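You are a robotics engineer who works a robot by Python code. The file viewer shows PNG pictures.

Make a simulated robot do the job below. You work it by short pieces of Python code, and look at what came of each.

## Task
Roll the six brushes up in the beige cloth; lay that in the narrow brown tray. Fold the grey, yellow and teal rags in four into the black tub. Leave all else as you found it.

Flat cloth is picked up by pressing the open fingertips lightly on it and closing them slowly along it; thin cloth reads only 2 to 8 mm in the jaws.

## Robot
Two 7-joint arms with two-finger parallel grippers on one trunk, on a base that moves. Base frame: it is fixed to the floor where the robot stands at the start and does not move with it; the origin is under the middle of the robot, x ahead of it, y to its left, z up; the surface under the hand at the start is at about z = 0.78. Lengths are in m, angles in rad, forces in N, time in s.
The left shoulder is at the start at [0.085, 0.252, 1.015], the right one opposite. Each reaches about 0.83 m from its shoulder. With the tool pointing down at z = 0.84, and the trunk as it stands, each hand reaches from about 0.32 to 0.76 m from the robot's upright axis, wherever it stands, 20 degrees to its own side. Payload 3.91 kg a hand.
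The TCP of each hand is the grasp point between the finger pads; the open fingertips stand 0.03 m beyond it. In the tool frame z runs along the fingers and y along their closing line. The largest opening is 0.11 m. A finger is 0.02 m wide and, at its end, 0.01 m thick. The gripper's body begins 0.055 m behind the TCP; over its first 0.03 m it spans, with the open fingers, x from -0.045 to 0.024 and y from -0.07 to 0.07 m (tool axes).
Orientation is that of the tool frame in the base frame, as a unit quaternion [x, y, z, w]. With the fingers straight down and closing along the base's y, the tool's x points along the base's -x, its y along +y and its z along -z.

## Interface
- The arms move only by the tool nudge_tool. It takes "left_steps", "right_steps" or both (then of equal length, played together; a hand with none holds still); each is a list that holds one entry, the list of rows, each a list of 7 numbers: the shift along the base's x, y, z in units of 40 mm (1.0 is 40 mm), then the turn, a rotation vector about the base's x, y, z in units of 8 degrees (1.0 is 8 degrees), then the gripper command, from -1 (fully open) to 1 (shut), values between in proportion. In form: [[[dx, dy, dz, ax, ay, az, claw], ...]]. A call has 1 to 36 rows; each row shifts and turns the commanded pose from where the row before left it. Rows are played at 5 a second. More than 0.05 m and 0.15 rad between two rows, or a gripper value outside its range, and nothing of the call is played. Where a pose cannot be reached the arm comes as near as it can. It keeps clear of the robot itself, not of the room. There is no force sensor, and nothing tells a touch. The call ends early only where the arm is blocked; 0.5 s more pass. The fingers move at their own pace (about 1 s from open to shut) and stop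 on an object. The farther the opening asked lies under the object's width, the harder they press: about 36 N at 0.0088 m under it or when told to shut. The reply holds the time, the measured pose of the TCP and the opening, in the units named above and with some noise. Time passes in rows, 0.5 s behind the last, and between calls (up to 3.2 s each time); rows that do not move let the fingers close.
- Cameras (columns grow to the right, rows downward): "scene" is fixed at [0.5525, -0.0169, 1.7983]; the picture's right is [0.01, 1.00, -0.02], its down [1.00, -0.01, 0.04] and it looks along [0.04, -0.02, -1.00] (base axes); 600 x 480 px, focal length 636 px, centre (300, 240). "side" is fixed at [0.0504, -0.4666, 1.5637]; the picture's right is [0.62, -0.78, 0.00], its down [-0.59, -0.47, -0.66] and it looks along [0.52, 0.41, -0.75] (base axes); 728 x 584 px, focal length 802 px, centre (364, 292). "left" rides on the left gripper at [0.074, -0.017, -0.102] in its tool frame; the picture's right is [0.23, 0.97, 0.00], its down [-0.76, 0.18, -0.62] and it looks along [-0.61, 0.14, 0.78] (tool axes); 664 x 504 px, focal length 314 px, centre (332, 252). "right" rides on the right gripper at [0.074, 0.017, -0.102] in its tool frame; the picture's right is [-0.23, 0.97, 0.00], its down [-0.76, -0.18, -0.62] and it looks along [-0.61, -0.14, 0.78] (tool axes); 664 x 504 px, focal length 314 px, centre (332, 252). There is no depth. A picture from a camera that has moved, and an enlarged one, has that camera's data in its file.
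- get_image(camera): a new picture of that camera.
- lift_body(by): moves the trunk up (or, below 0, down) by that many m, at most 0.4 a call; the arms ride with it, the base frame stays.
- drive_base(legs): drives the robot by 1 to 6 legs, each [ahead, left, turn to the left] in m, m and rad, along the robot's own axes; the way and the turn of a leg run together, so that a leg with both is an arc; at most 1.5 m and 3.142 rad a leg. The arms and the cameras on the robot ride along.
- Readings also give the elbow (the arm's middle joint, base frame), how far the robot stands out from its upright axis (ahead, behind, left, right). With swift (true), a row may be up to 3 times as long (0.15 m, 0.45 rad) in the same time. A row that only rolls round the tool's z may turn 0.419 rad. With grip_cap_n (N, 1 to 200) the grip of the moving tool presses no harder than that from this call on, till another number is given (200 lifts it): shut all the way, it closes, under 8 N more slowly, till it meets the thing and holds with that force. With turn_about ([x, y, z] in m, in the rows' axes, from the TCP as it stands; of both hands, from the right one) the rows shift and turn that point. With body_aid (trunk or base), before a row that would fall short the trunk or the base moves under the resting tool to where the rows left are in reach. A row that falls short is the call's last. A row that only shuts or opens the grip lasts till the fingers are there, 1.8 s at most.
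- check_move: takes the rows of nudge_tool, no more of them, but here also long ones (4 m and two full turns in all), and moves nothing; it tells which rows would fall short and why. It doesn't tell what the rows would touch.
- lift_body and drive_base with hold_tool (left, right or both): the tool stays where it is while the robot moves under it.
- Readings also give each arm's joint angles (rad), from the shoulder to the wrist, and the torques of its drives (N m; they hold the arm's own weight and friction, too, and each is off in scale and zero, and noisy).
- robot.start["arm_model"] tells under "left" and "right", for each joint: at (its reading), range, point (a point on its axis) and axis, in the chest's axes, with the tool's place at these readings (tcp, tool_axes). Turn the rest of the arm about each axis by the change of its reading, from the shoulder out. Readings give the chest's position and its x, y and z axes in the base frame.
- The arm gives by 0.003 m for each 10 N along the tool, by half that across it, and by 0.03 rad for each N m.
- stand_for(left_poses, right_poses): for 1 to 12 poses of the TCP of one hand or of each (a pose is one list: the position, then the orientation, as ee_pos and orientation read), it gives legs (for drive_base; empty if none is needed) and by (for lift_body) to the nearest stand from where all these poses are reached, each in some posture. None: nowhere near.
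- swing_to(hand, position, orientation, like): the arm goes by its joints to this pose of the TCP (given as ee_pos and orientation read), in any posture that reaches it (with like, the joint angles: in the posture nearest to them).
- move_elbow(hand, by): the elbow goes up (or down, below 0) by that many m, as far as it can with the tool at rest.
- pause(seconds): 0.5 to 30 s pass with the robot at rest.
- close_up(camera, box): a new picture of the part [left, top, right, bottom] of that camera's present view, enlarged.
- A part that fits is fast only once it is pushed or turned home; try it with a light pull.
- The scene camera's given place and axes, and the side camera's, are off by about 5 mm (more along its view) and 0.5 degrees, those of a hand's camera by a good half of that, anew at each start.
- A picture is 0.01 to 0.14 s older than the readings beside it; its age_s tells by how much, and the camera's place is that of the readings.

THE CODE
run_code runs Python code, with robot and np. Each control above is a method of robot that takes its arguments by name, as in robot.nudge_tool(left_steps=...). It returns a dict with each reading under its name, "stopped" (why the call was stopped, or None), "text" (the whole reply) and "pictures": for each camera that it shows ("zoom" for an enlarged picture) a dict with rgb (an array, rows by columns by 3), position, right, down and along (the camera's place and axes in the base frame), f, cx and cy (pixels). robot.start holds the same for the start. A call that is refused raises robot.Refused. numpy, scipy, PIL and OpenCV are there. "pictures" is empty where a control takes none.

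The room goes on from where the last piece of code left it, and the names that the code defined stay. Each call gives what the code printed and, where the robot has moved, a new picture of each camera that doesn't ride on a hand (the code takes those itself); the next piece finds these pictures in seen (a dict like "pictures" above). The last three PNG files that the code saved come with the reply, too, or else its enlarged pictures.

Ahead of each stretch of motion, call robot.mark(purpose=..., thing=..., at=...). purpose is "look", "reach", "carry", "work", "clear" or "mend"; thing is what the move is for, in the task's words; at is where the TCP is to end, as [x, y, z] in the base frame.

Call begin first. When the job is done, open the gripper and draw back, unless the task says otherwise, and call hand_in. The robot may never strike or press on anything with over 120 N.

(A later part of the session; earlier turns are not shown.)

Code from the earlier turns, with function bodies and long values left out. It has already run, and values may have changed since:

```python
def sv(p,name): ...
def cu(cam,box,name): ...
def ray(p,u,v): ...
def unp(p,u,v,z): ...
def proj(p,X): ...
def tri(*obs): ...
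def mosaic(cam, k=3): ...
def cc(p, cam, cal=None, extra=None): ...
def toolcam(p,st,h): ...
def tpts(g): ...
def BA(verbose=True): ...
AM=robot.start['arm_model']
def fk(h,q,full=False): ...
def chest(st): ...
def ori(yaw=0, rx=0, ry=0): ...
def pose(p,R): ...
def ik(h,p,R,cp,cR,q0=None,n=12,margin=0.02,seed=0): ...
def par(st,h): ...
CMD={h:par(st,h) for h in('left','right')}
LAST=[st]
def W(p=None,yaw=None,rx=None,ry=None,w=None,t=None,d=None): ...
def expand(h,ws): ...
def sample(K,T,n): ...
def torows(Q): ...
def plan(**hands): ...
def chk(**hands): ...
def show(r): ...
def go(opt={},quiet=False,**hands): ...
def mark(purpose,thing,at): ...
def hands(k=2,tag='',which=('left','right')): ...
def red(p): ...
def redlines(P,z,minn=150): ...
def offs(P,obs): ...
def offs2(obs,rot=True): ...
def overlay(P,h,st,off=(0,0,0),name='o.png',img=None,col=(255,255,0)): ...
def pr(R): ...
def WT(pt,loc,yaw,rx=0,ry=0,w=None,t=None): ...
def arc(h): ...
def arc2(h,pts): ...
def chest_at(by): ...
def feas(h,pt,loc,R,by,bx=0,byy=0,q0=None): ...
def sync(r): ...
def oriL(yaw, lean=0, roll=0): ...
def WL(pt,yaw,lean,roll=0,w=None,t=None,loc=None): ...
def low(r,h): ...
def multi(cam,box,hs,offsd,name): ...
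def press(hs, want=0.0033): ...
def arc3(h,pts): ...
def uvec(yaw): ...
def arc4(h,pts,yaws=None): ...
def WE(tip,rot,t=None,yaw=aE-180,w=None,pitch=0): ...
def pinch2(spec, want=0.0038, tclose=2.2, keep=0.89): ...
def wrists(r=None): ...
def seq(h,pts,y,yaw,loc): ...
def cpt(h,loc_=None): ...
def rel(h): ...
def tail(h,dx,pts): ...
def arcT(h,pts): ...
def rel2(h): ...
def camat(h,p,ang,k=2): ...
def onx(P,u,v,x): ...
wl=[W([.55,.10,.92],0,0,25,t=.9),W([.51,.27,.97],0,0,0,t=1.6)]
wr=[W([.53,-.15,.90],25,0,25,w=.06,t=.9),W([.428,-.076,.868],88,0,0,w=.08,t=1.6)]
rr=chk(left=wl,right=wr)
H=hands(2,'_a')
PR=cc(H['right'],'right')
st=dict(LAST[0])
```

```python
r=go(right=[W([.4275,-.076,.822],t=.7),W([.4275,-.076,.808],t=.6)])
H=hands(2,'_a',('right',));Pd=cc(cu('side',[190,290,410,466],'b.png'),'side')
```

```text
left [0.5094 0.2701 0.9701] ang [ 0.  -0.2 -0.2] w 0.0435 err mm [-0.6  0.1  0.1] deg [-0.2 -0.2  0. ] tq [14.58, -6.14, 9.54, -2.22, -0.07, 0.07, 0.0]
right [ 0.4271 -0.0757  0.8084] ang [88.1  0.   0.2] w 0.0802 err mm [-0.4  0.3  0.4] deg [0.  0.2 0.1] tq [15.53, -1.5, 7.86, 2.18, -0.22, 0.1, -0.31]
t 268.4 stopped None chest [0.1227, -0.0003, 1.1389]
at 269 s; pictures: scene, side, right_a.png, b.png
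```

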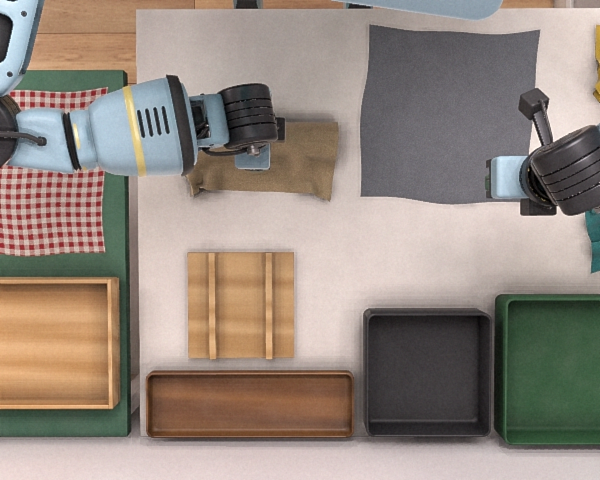

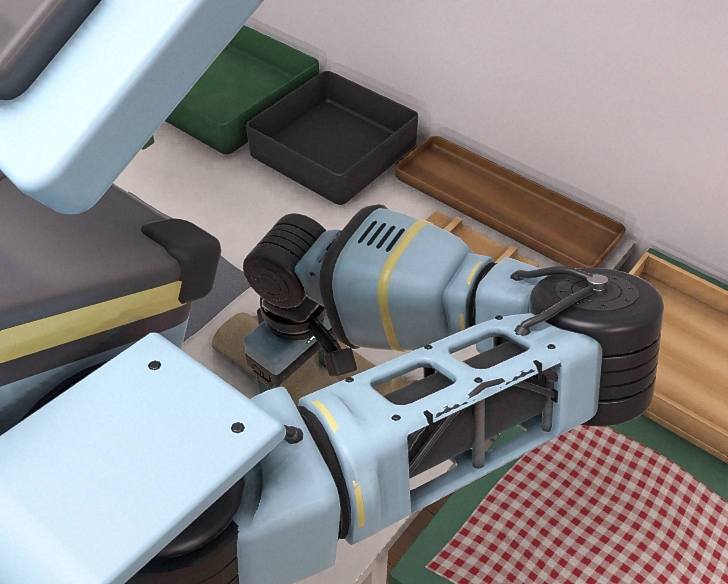

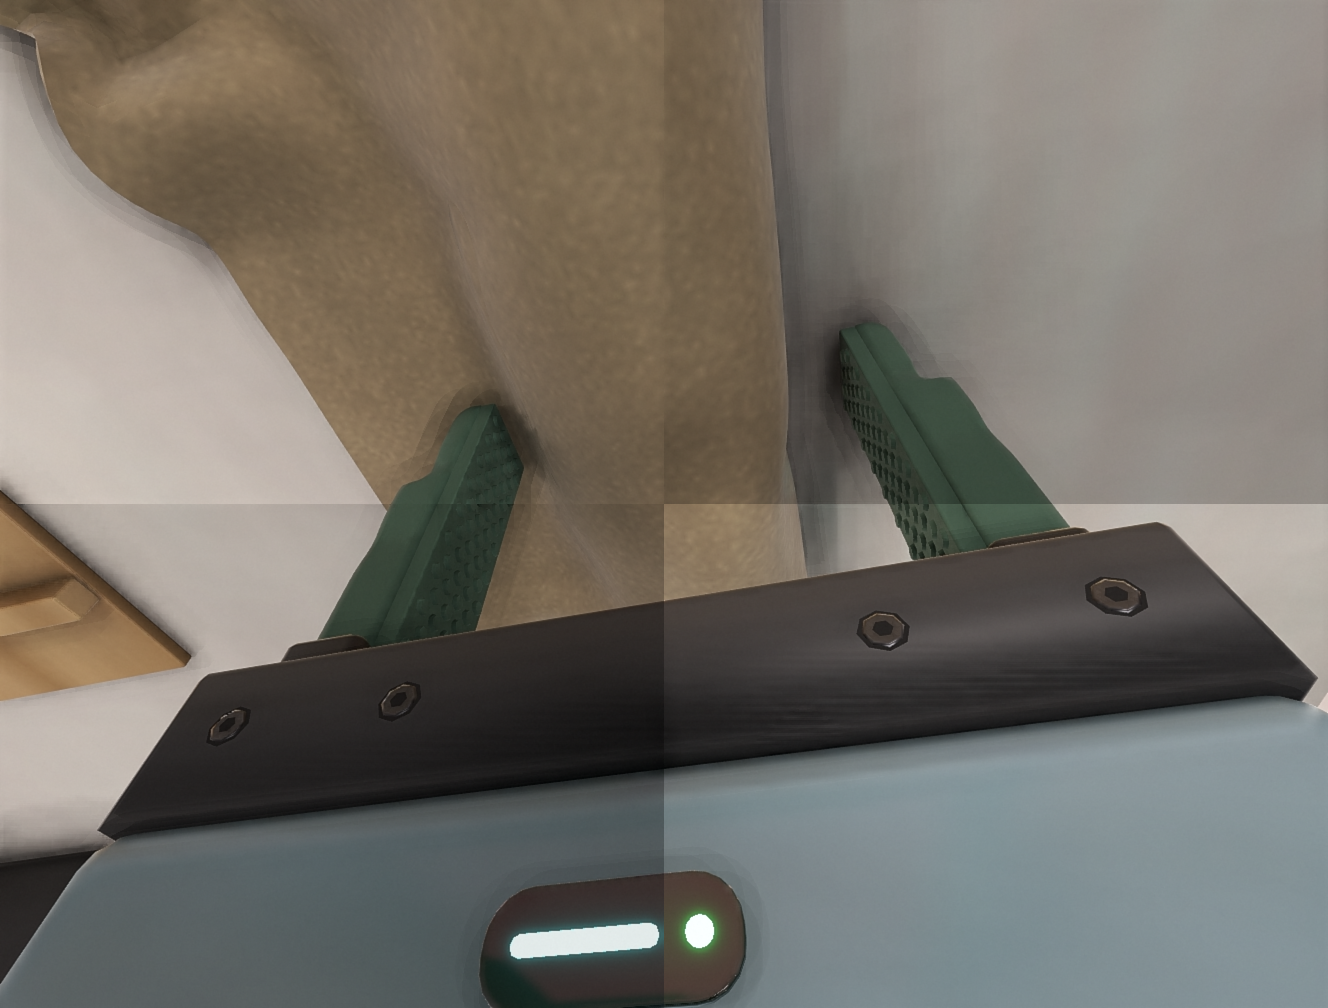

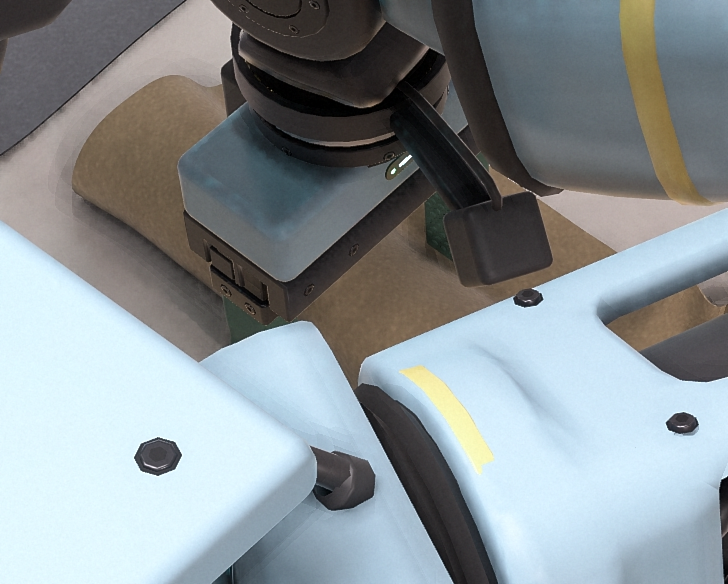

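```python
r=go(right=[W(w=.058,t=.8),W(w=.032,t=1.8),W(t=.4)],opt=dict(grip_cap_n=4))
H=hands(2,'_a',('right',));Pd=cc(cu('side',[190,290,410,466],'b.png'),'side');Ps=cc(cu('scene',[150,60,350,220],'a.png'),'scene')
```

```text
left [0.5093 0.2701 0.9701] ang [ 0.  -0.2 -0.2] w 0.0435 err mm [-0.7  0.1  0.1] deg [-0.2 -0.2  0. ] tq [14.82, -6.37, 9.38, -2.07, -0.07, 0.06, 0.02]
right [ 0.4268 -0.0755  0.8087] ang [88.1  0.1  0.1] w 0.0365 err mm [-0.7  0.5  0.7] deg [0.1 0.1 0.1] tq [16.27, -0.63, 7.57, 2.42, -0.11, 0.01, -0.27]
t 273.1 stopped None chest [0.1227, -0.0003, 1.1389]
at 277 s; pictures: scene, side, right_a.png, b.png, a.png
```

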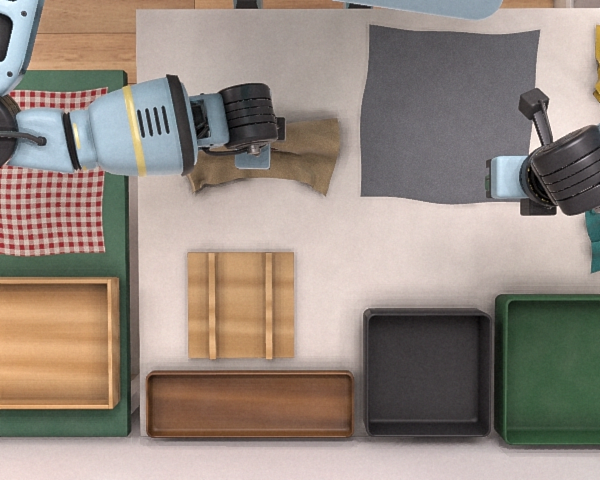

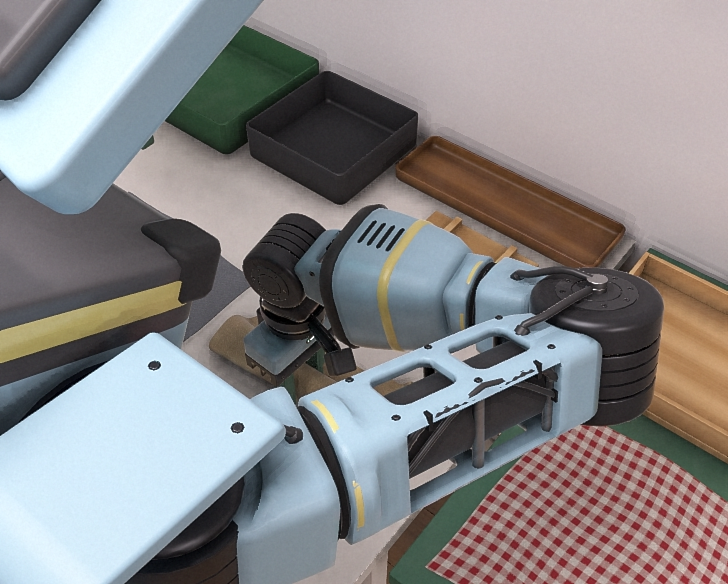

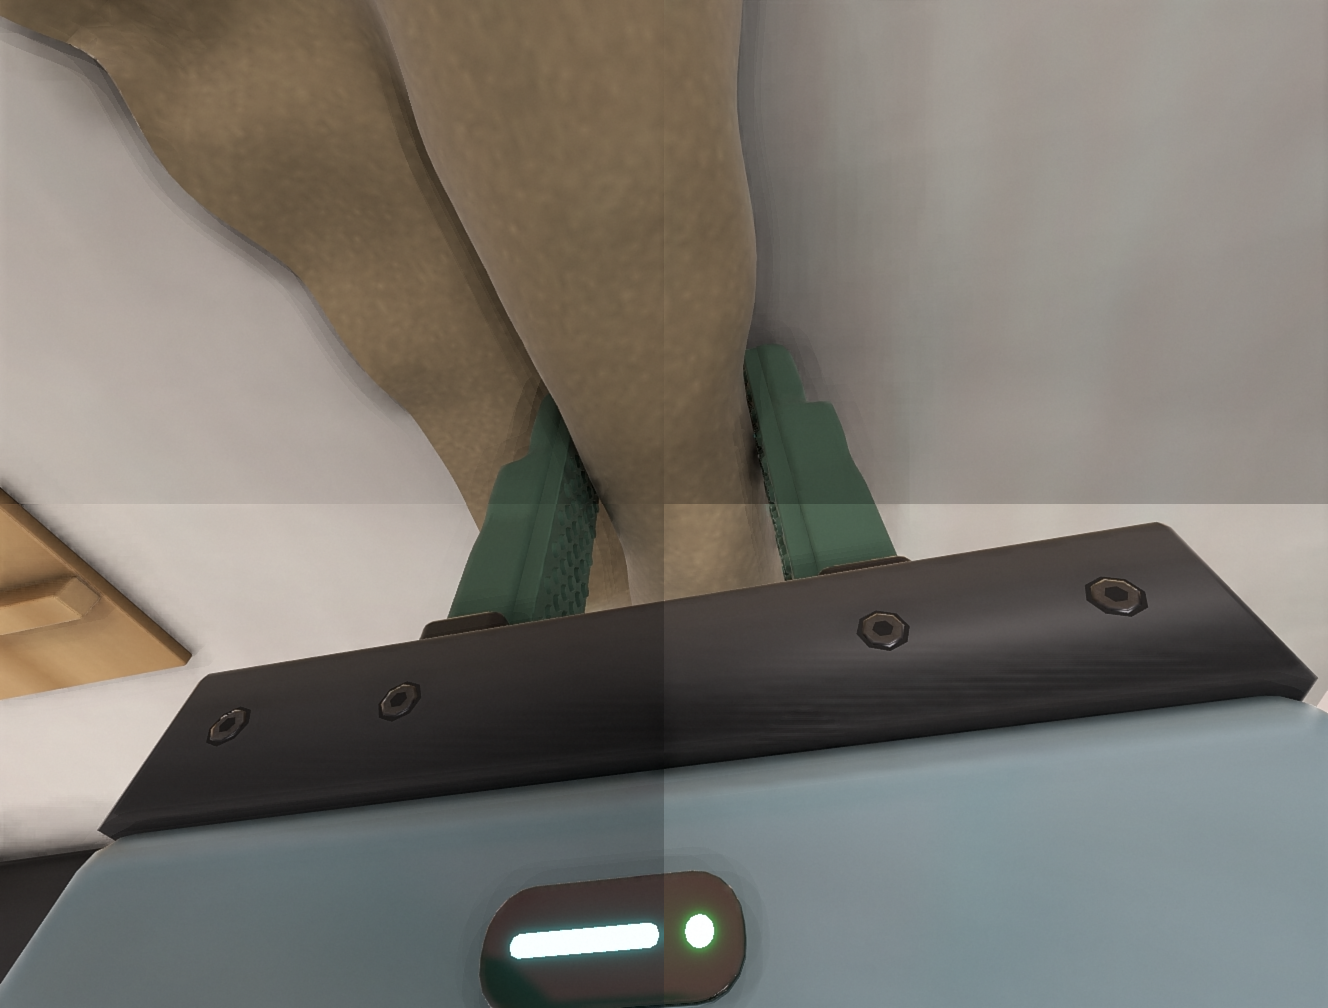

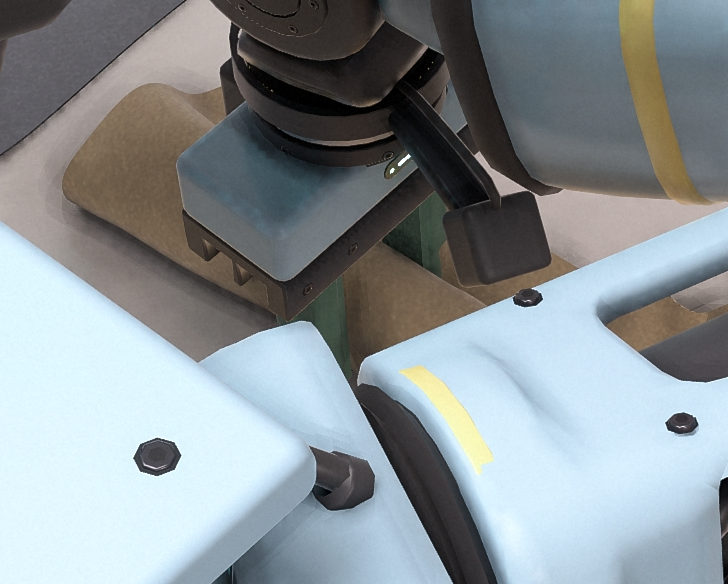

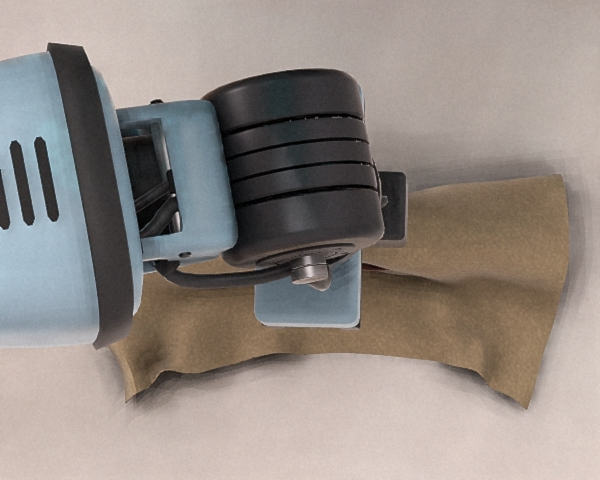

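```python
Pz=cc(cu('scene',[255,125,315,173],'a.png'),'scene')
Pz2=cc(cu('right',[200,60,360,280],'b.png'),'right')
r=robot.get_image(camera='right');print(r['right_grip_width'] if 'right_grip_width' in r else r.keys())
```

```text
dict_keys(['stopped', 'text', 'taken', 'pictures'])
at 282 s; pictures: a.png, b.png
```

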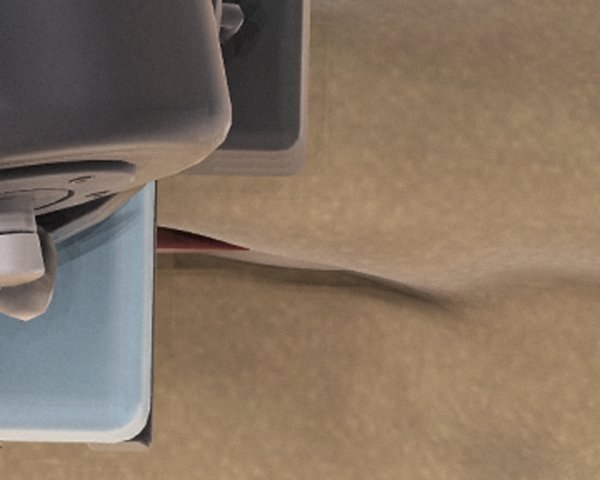

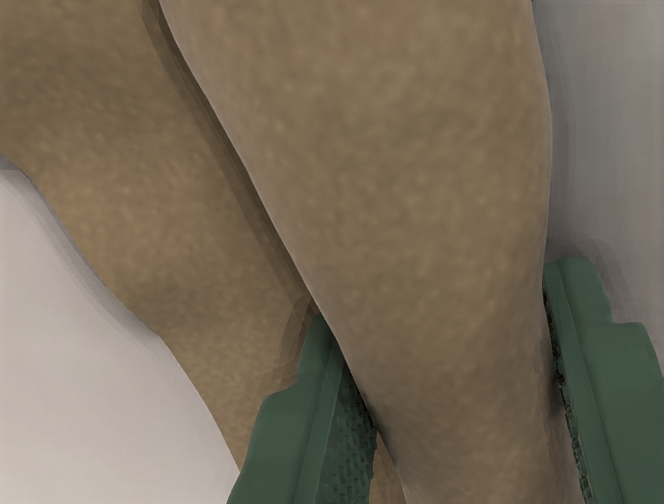

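```python
mark('carry','beige cloth with the brushes',[.845,-.09,.815])
r=go(right=[W(d=[0,0,.002],w=0,t=.4),W([.428,-.076,.84],t=1.2)],opt=dict(grip_cap_n=4))
H=hands(2,'_a',('right',));Pd=cc(cu('side',[190,290,410,466],'b.png'),'side');Ps=cc(cu('scene',[150,60,350,220],'a.png'),'scene')
```

```text
left [0.5094 0.2701 0.97  ] ang [ 0.  -0.2 -0.2] w 0.0435 err mm [-0.6  0.1  0. ] deg [-0.2 -0.2  0. ] tq [14.47, -6.34, 9.43, -1.84, -0.05, 0.04, 0.01]
right [ 0.4281 -0.0758  0.8406] ang [88.1  0.1  0.2] w 0.0365 err mm [0.1 0.2 0.6] deg [0.1 0.2 0.1] tq [16.53, -0.81, 8.42, 2.41, -0.06, -0.03, -0.29]
t 284.5 stopped None chest [0.1228, -0.0003, 1.1388]
at 289 s; pictures: scene, side, right_a.png, b.png, a.png
```

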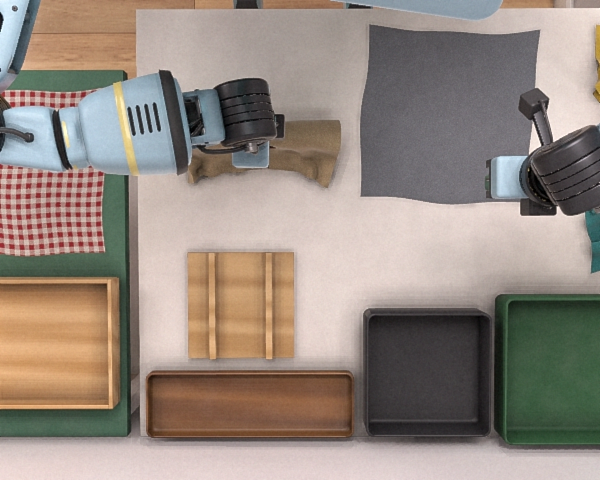

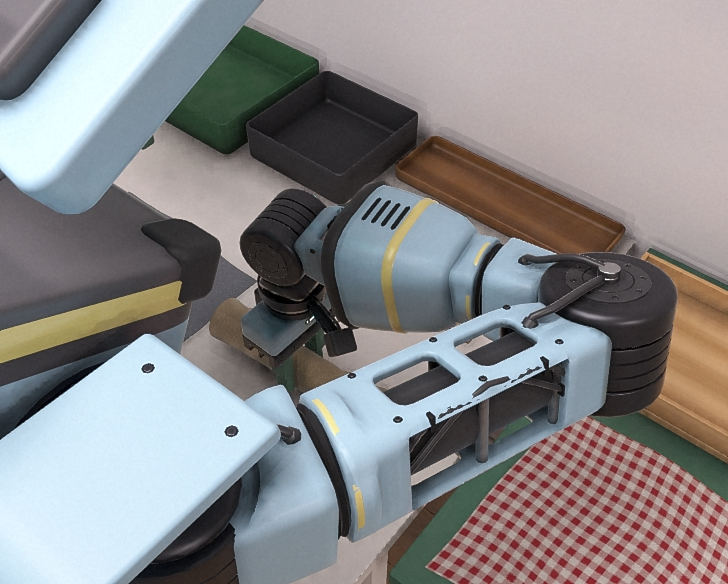

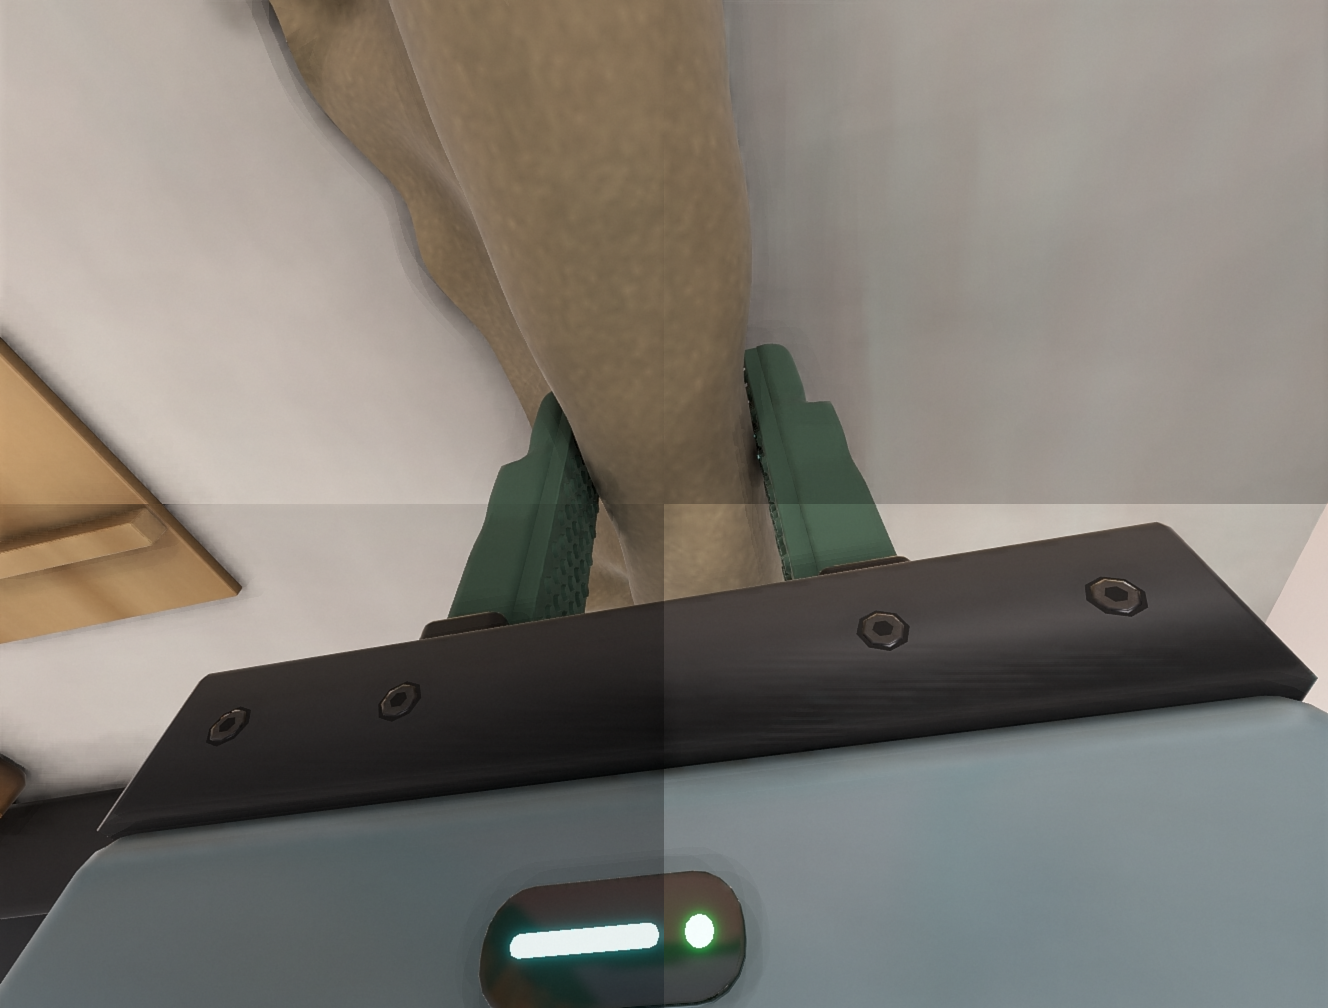

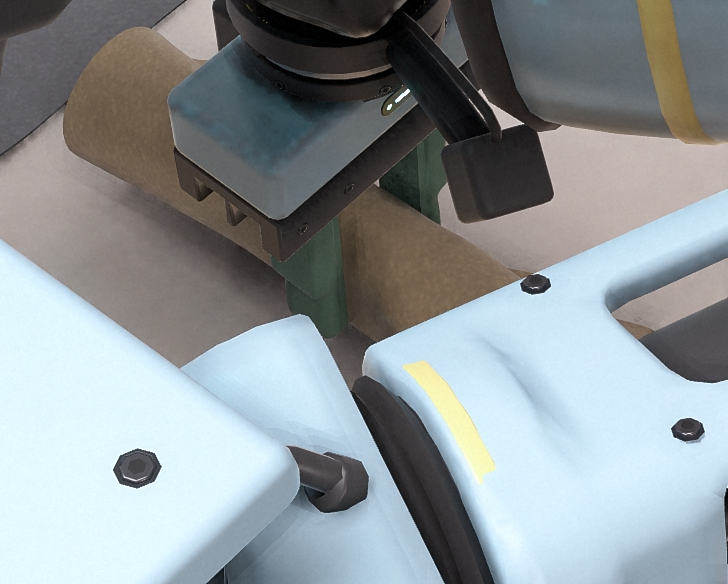

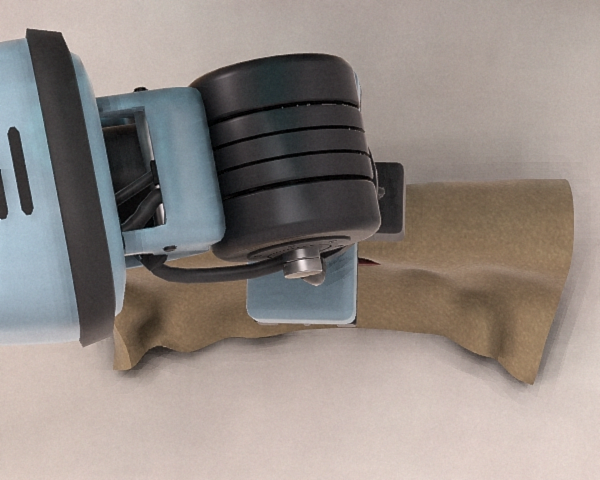

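```python
Pt=cc(cu('scene',[135,310,365,480],'a.png'),'scene')
for by in(-.05,-.1,-.14):
    for ry in(-10,-14,-18):
        print(by,ry,feas('right',[.843,-.092,.812],[0,0,0],ori(90,0,ry),by,bx=.076),'|',feas('right',[.82,-.09,.93],[0,0,0],ori(90,0,ry),by,bx=.076)[:5])
print(Pt['rgb'].shape)
for X in[(.795,-.261,.80),(.90,-.261,.80),(.795,.068,.80),(.90,.068,.80),(.905,-.1,.7786)]:print(X,proj(Pt,X).round(1))
```

```text
-0.05 -10 0.020 q[ 2.3  -0.03 -1.65  0.45  1.6  -1.43 -1.09] elbow[ 0.5  -0.21  0.99] wrist[ 0.79 -0.1   1.  ] | 0.013
-0.05 -14 0.006 q[ 2.28 -0.21 -1.6   0.07  1.54 -1.38 -1.28] elbow[ 0.49 -0.15  0.98] wrist[ 0.79 -0.09  1.  ] | 0.000
-0.05 -18 0.000 q[ 2.29 -0.03 -1.61  0.48  1.48 -1.32 -1.05] elbow[ 0.5  -0.21  0.98] wrist[ 0.78 -0.09  0.99] | 0.000
-0.1 -10 0.016 q[ 2.42 -0.03 -1.61  0.45  1.59 -1.51 -1.09] elbow[ 0.51 -0.21  0.96] wrist[ 0.79 -0.1   1.  ] | 0.019
-0.1 -14 0.002 q[ 2.42 -0.16 -1.57  0.19  1.53 -1.45 -1.22] elbow[ 0.5  -0.17  0.96] wrist[ 0.8  -0.09  1.  ] | 0.006
-0.1 -18 0.000 q[ 2.41  0.01 -1.58  0.56  1.48 -1.4  -1.02] elbow[ 0.51 -0.23  0.96] wrist[ 0.78 -0.09  0.99] | 0.000
-0.14 -10 0.015 q[ 2.52 -0.03 -1.57  0.45  1.58 -1.58 -1.09] elbow[ 0.51 -0.21  0.94] wrist[ 0.79 -0.1   1.  ] | 0.025
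-0.14 -14 0.001 q[ 2.52 -0.16 -1.55  0.19  1.52 -1.52 -1.22] elbow[ 0.5  -0.17  0.94] wrist[ 0.8  -0.09  1.  ] | 0.013
-0.14 -18 0.000 q[ 2.51  0.02 -1.54  0.57  1.47 -1.47 -1.02] elbow[ 0.51 -0.23  0.94] wrist[ 0.78 -0.09  0.99] | 0.000
(480, 600, 3)
(0.795, -0.261, 0.8) [ 26.1 200.6]
(0.9, -0.261, 0.8) [ 29.7 371.9]
(0.795, 0.068, 0.8) [568.6 193.8]
(0.9, 0.068, 0.8) [570.4 365.1]
(0.905, -0.1, 0.7786) [297.2 364.7]
at 292 s; pictures: a.png
```

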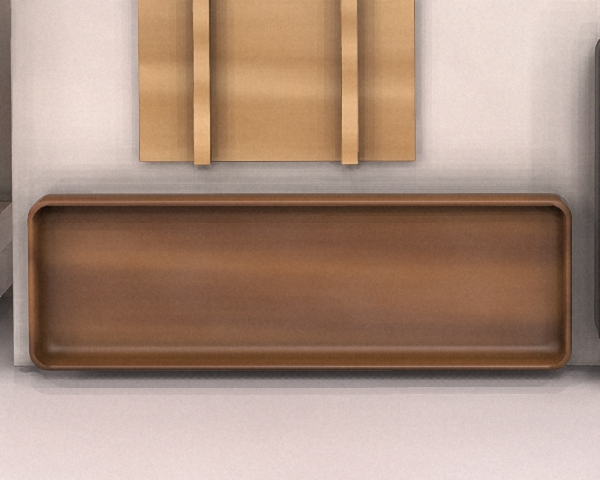

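```python
for u,v,z in[(300,200,.80),(300,206,.80),(300,363,.80),(300,369,.80),(300,348,.782),(36,285,.80),(565,280,.80)]:print(unp(Pt,u,v,z).round(4))
wr=[W([.45,-.078,.885],88.5,0,-1,t=.9),W([.60,-.085,.925],90,0,-8,t=1.6)]
rr=chk(right=wr);assert 'every row' in rr['text']
r=go(right=wr,opt=dict(grip_cap_n=4));assert r['right_grip_width']>.025
r=robot.lift_body(by=-.2,hold_tool='both');sync(r);show(r)
H=hands(1,'_a',('right',));Ps=cc(cu('scene',[130,140,370,332],'a.png'),'scene')
```

```text
[ 0.7967 -0.0949  0.8   ]
[ 0.8004 -0.0949  0.8   ]
[ 0.8966 -0.0964  0.8   ]
[ 0.9003 -0.0965  0.8   ]
[ 0.8934 -0.0978  0.782 ]
[ 0.8467 -0.2561  0.8   ]
[0.8477 0.0653 0.8   ]
13 rows: every row is in reach
left [0.5095 0.27   0.9704] ang [ 0.  -0.2 -0.2] w 0.0435 err mm [-0.5  0.   0.4] deg [-0.2 -0.2  0. ] tq [14.64, -6.06, 9.42, -1.8, -0.08, 0.03, 0.04]
right [ 0.5996 -0.0853  0.9259] ang [89.9  0.1 -7.9] w 0.0365 err mm [-0.4 -0.3  0.9] deg [ 0.1  0.1 -0.1] tq [20.6, -0.61, 10.09, 0.75, -0.2, -0.04, -0.3]
t 299.3 stopped None chest [0.1227, -0.0004, 1.139]
left [0.509  0.2699 0.9708] ang [-0.2 -0.2 -0.2] w 0.0435 err mm [0. 0. 0.] deg [-0. -0. -0.] tq [13.23, -7.63, 8.76, -4.1, -0.02, -0.04, -0.05]
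right [ 0.5995 -0.0851  0.9262] ang [89.9  0.2 -7.9] w 0.0365 err mm [0. 0. 0.] deg [-0.  0. -0.] tq [18.69, -0.65, 8.81, -1.13, -0.3, 0.11, -0.25]
t 303.4 stopped None chest [0.1623, -0.0005, 0.9481]
at 305 s; pictures: scene, side, right_a.png, a.png
```

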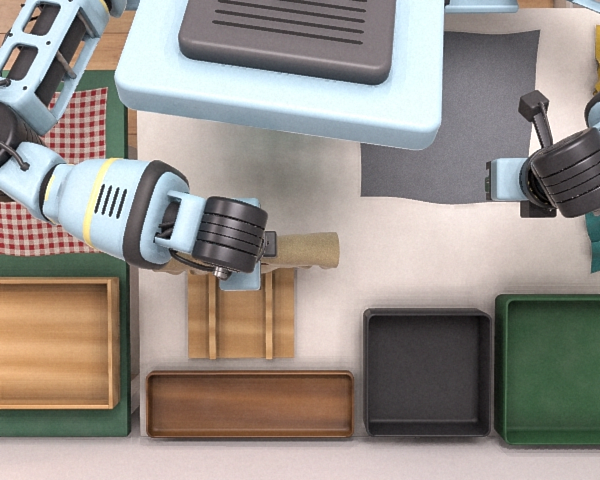

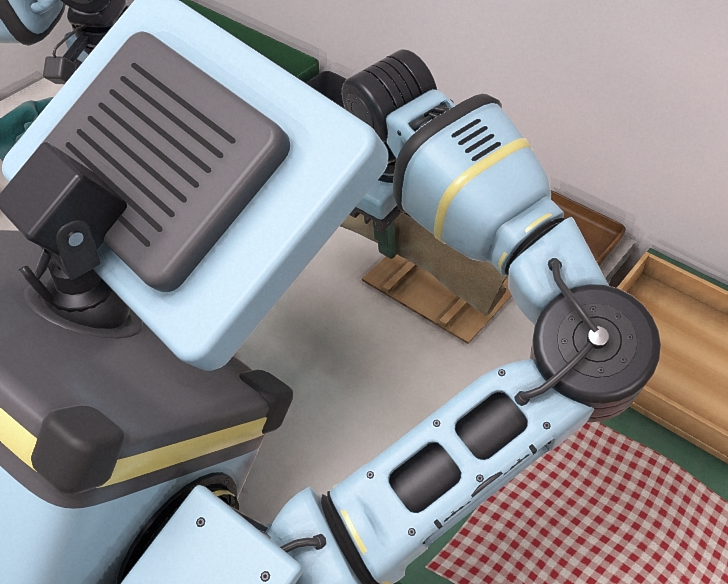

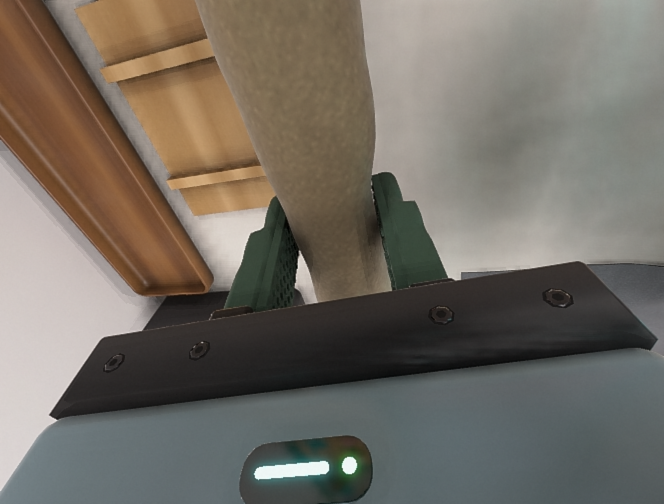

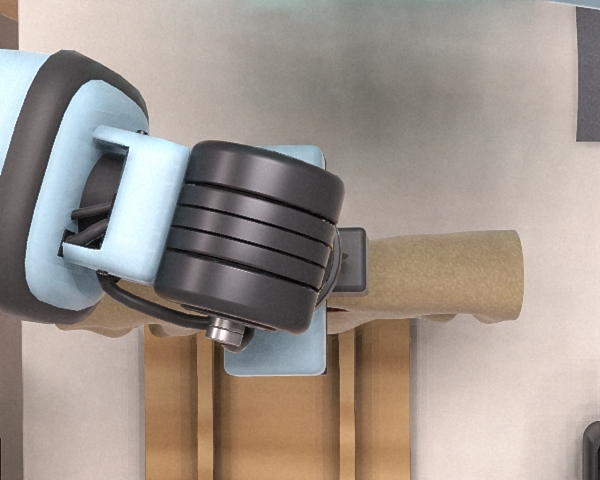

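```python
Pd=cc(cu('side',[330,170,550,346],'b.png'),'side')
for X in[(.625,-.19,.83),(.625,-.19,.85),(.625,-.085,.84),(.625,-.085,.86),(.6,-.22,.90)]:print(X,proj(Pd,X).round(0),proj(Ps,X).round(0))
print(unp(Ps,522,270,.915),unp(Ps,55,325,.88))
```

```text
(0.625, -0.19, 0.83) [493. 453.] [136. 316.]
(0.625, -0.19, 0.85) [498. 417.] [130. 319.]
(0.625, -0.085, 0.84) [261. 304.] [307. 315.]
(0.625, -0.085, 0.86) [263. 268.] [304. 318.]
(0.6, -0.22, 0.9) [550. 405.] [ 59. 282.]
[0.5958 0.0409 0.915 ] [ 0.6258 -0.2277  0.88  ]
at 308 s; pictures: b.png
```

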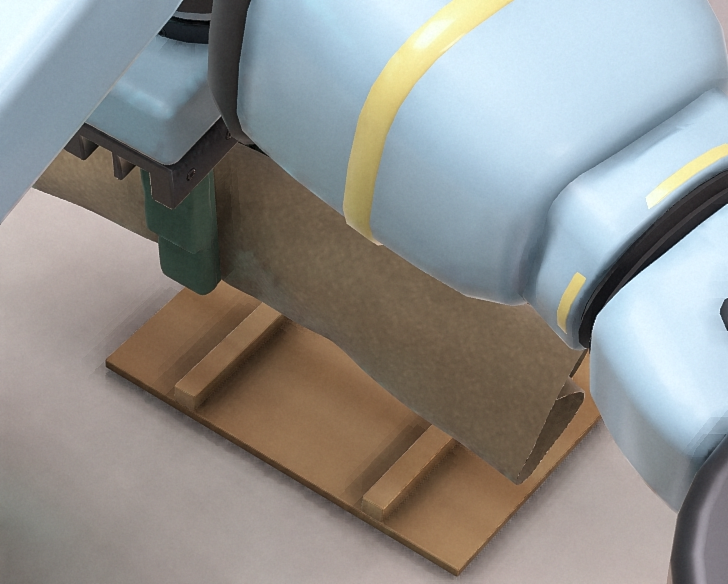

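```python
def ony(P,u,v,y):
    o,d=ray(P,u,v);return (o+d*(y-o[1])/d[1]).round(4)
for y in(-.21,-.22,-.23):print(ony(Pd,520,483,y),ony(Pd,582,395,y))
print(onx(Pd,345,350,.583),onx(Pd,35,188,.583))
wr=[W([.74,-.088,.915],90,0,-16,t=1.3),W([.795,-.089,.885],90,0,-20,t=1.0)]
rr=chk(right=wr+[W([.80,-.089,.862],t=.6),W([.82,-.089,.85],t=.5),W([.836,-.089,.835],t=.5),W([.842,-.089,.818],t=.5)])
```

```text
[ 0.6096 -0.21    0.8423] [ 0.6481 -0.21    0.8552]
[ 0.5879 -0.22    0.8705] [ 0.6249 -0.22    0.8829]
[ 0.5662 -0.23    0.8987] [ 0.6018 -0.23    0.9106]
[ 0.583  -0.1487  0.8938] [ 0.583  -0.0102  0.8884]
22 rows: every row is in reach
at 312 s; pictures: scene, side
```

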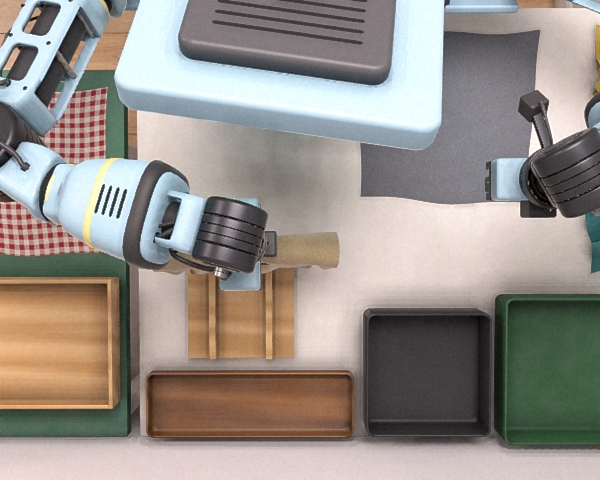

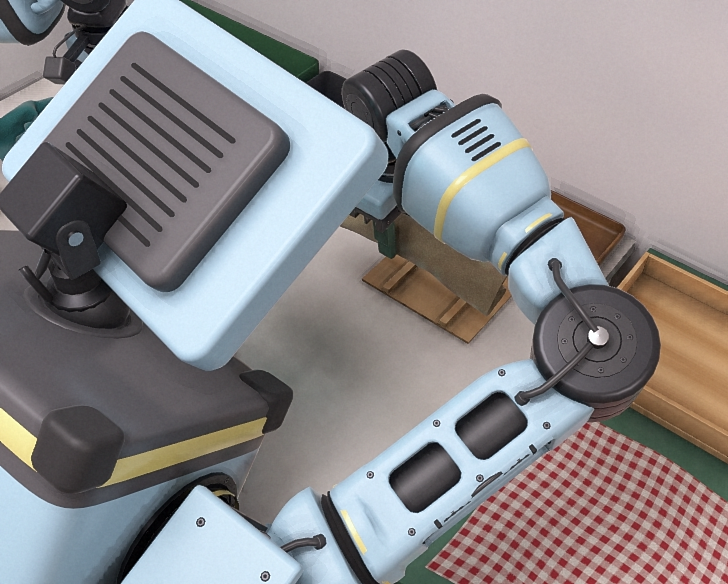

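```python
r=go(right=[W([.74,-.088,.918],90,0,-16,t=1.4),W([.797,-.089,.886],90,0,-20,t=1.2)],opt=dict(grip_cap_n=4))
H=hands(2,'_a',('right',));Ps=cc(cu('scene',[130,288,370,480],'a.png'),'scene');Pd=cc(cu('side',[390,110,650,318],'b.png'),'side')
```

```text
left [0.5094 0.2702 0.97  ] ang [-0.2 -0.2 -0.2] w 0.0435 err mm [ 0.4  0.3 -0.8] deg [-0. -0. -0.] tq [13.42, -7.12, 8.63, -3.6, -0.04, 0.04, -0.02]
right [ 0.7977 -0.0889  0.8852] ang [ 90.5  -0.2 -19.9] w 0.0365 err mm [ 0.7  0.1 -0.8] deg [-0.4  0.1  0.3] tq [23.7, -0.64, 7.64, -0.08, -0.47, 0.29, -0.24]
t 315.1 stopped None chest [0.1627, -0.0005, 0.9476]
at 316 s; pictures: scene, side, right_a.png, a.png, b.png
```

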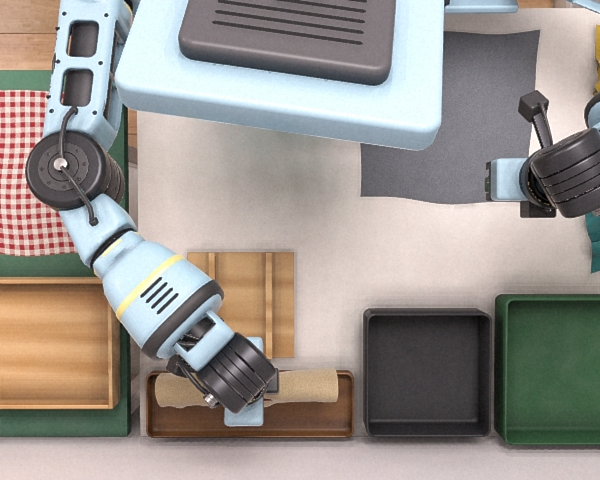

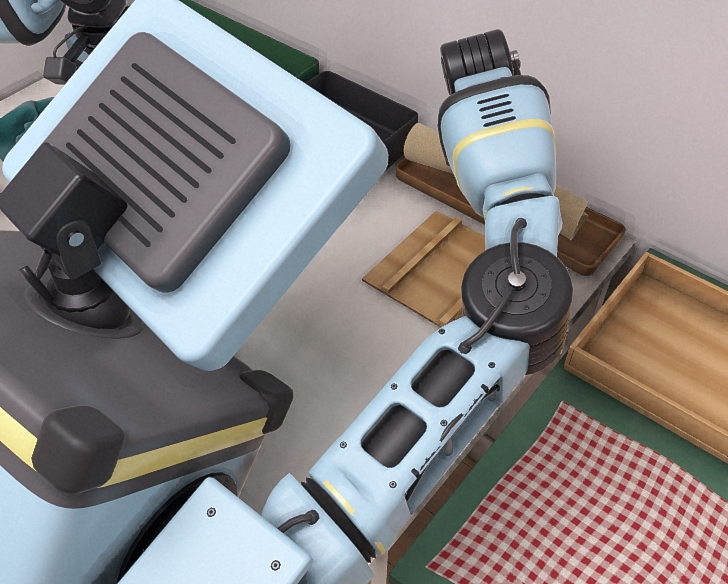

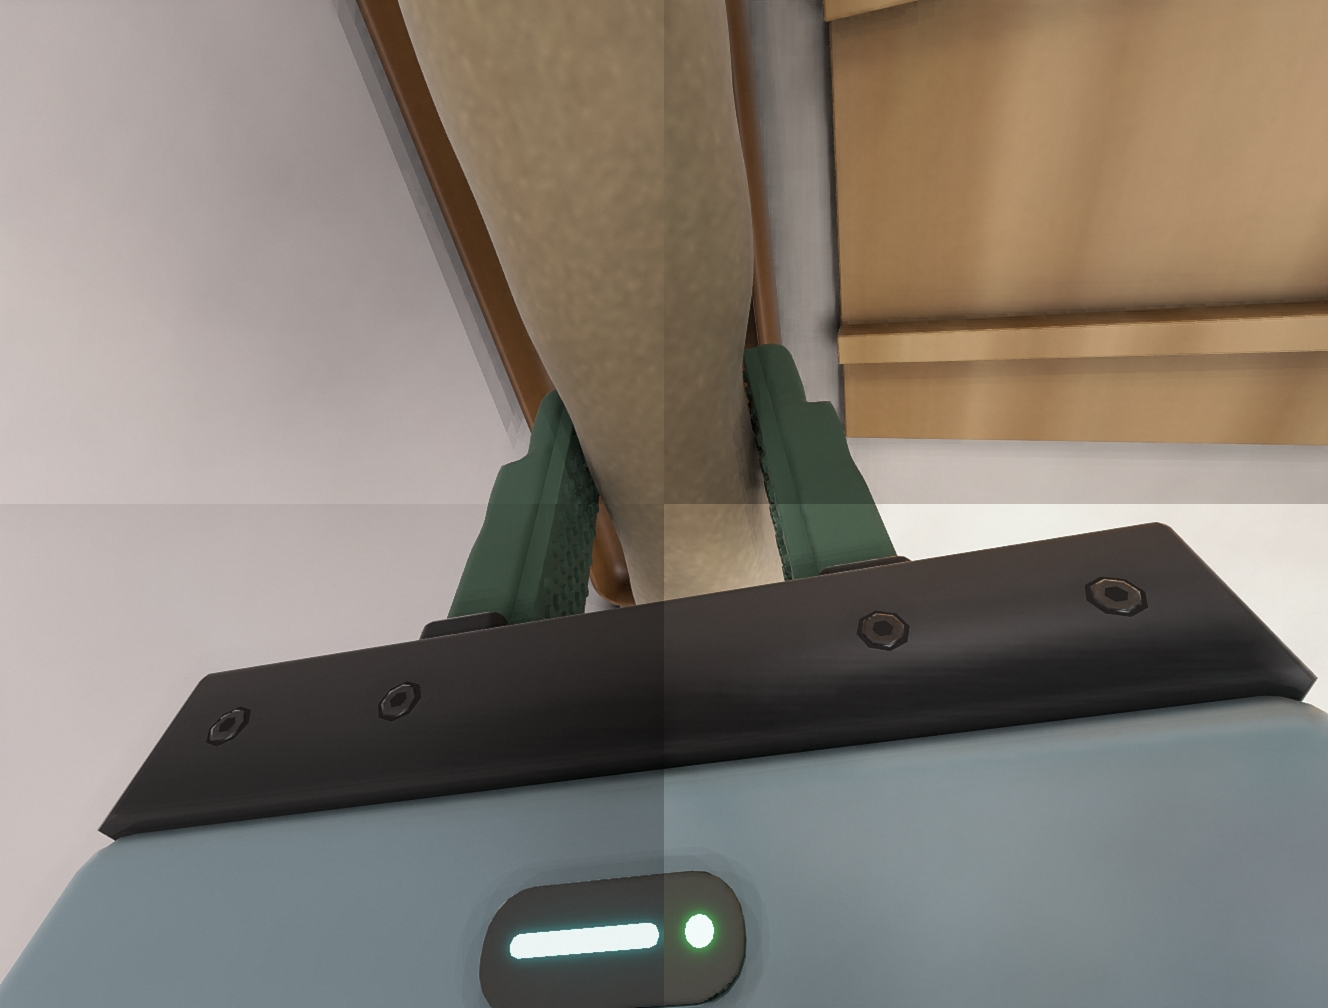

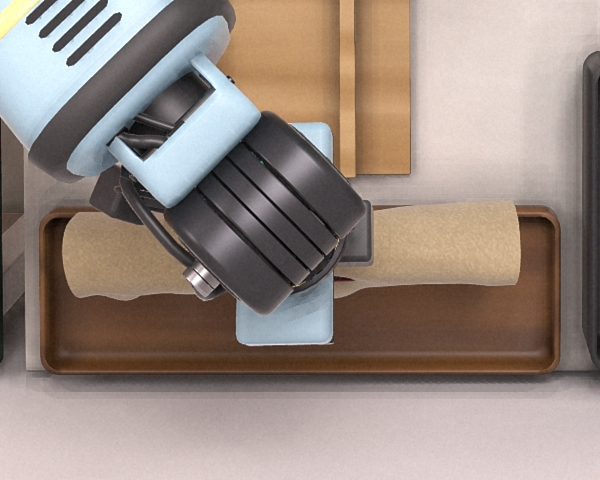

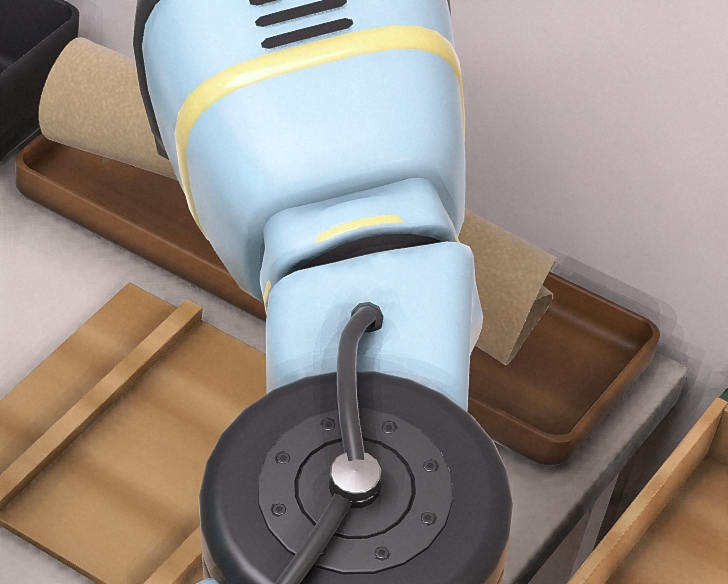

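```python
print(CMD);show(LAST[0])
for u,v,z in[(62,250,.865),(520,240,.875),(100,297,.86),(490,284,.87),(515,202,.87),(80,212,.86)]:print((u,v),unp(Ps,u,v,z).round(4))
print(tri((Ps,63,215),(Pd,507,364)),tri((Ps,70,290),(Pd,556,257)))
Pz=cc(cu('side',[530,170,630,250],'b.png'),'side')
```

```text
{'left': array([ 0.509 ,  0.2699,  0.9708, -0.2287, -0.2296, -0.2287,  0.044 ]), 'right': array([  0.797,  -0.089,   0.886,  90.   ,   0.   , -20.   ,   0.   ])}
left [0.5094 0.2702 0.97  ] ang [-0.2 -0.2 -0.2] w 0.0435 err mm [ 0.4  0.3 -0.8] deg [-0. -0. -0.] tq [13.42, -7.12, 8.63, -3.6, -0.04, 0.04, -0.02]
right [ 0.7977 -0.0889  0.8852] ang [ 90.5  -0.2 -19.9] w 0.0365 err mm [ 0.7  0.1 -0.8] deg [-0.4  0.1  0.3] tq [23.7, -0.64, 7.64, -0.08, -0.47, 0.29, -0.24]
t 315.1 stopped None chest [0.1627, -0.0005, 0.9476]
(62, 250) [ 0.802  -0.2307  0.865 ]
(520, 240) [0.7969 0.0399 0.875 ]
(100, 297) [ 0.8319 -0.2098  0.86  ]
(490, 284) [0.8241 0.0222 0.87  ]
(515, 202) [0.7756 0.0375 0.87  ]
(80, 212) [ 0.7807 -0.2207  0.86  ]
(array([ 0.783 , -0.2305,  0.8459]), [0.0044, 0.0044]) (array([ 0.8218, -0.223 ,  0.8782]), [0.0005, 0.0005])
at 316 s; pictures: b.png
```

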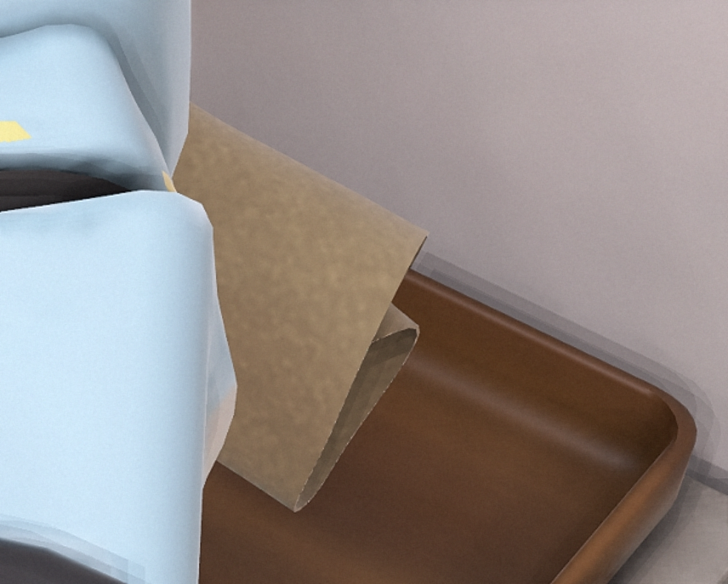

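```python
wr=[W([.799,-.089,.865],t=.7),W([.815,-.089,.849],t=.6),W([.832,-.089,.834],t=.6),W([.842,-.089,.824],t=.7)]
rr=chk(right=wr);assert 'every row' in rr['text']
mark('carry','beige cloth with the brushes',[.842,-.089,.822]);r=go(right=wr,opt=dict(grip_cap_n=4))
H=hands(2,'_a',('right',));Ps=cc(cu('scene',[130,288,370,480],'a.png'),'scene');Pd=cc(cu('side',[390,110,650,318],'b.png'),'side')
```

```text
13 rows: every row is in reach
left [0.5094 0.2703 0.9701] ang [-0.2 -0.2 -0.2] w 0.0435 err mm [ 0.4  0.4 -0.7] deg [-0. -0. -0.] tq [13.19, -7.32, 8.8, -3.6, -0.07, 0.04, -0.01]
right [ 0.8423 -0.0889  0.8232] ang [ 90.4   0.1 -20.2] w 0.0365 err mm [ 0.3  0.1 -0.8] deg [-0.1 -0.2  0.4] tq [25.28, -1.04, 6.75, 0.65, -0.35, 0.42, -0.28]
t 318.4 stopped None chest [0.1626, -0.0004, 0.9476]
at 318 s; pictures: scene, side, right_a.png, a.png, b.png
```

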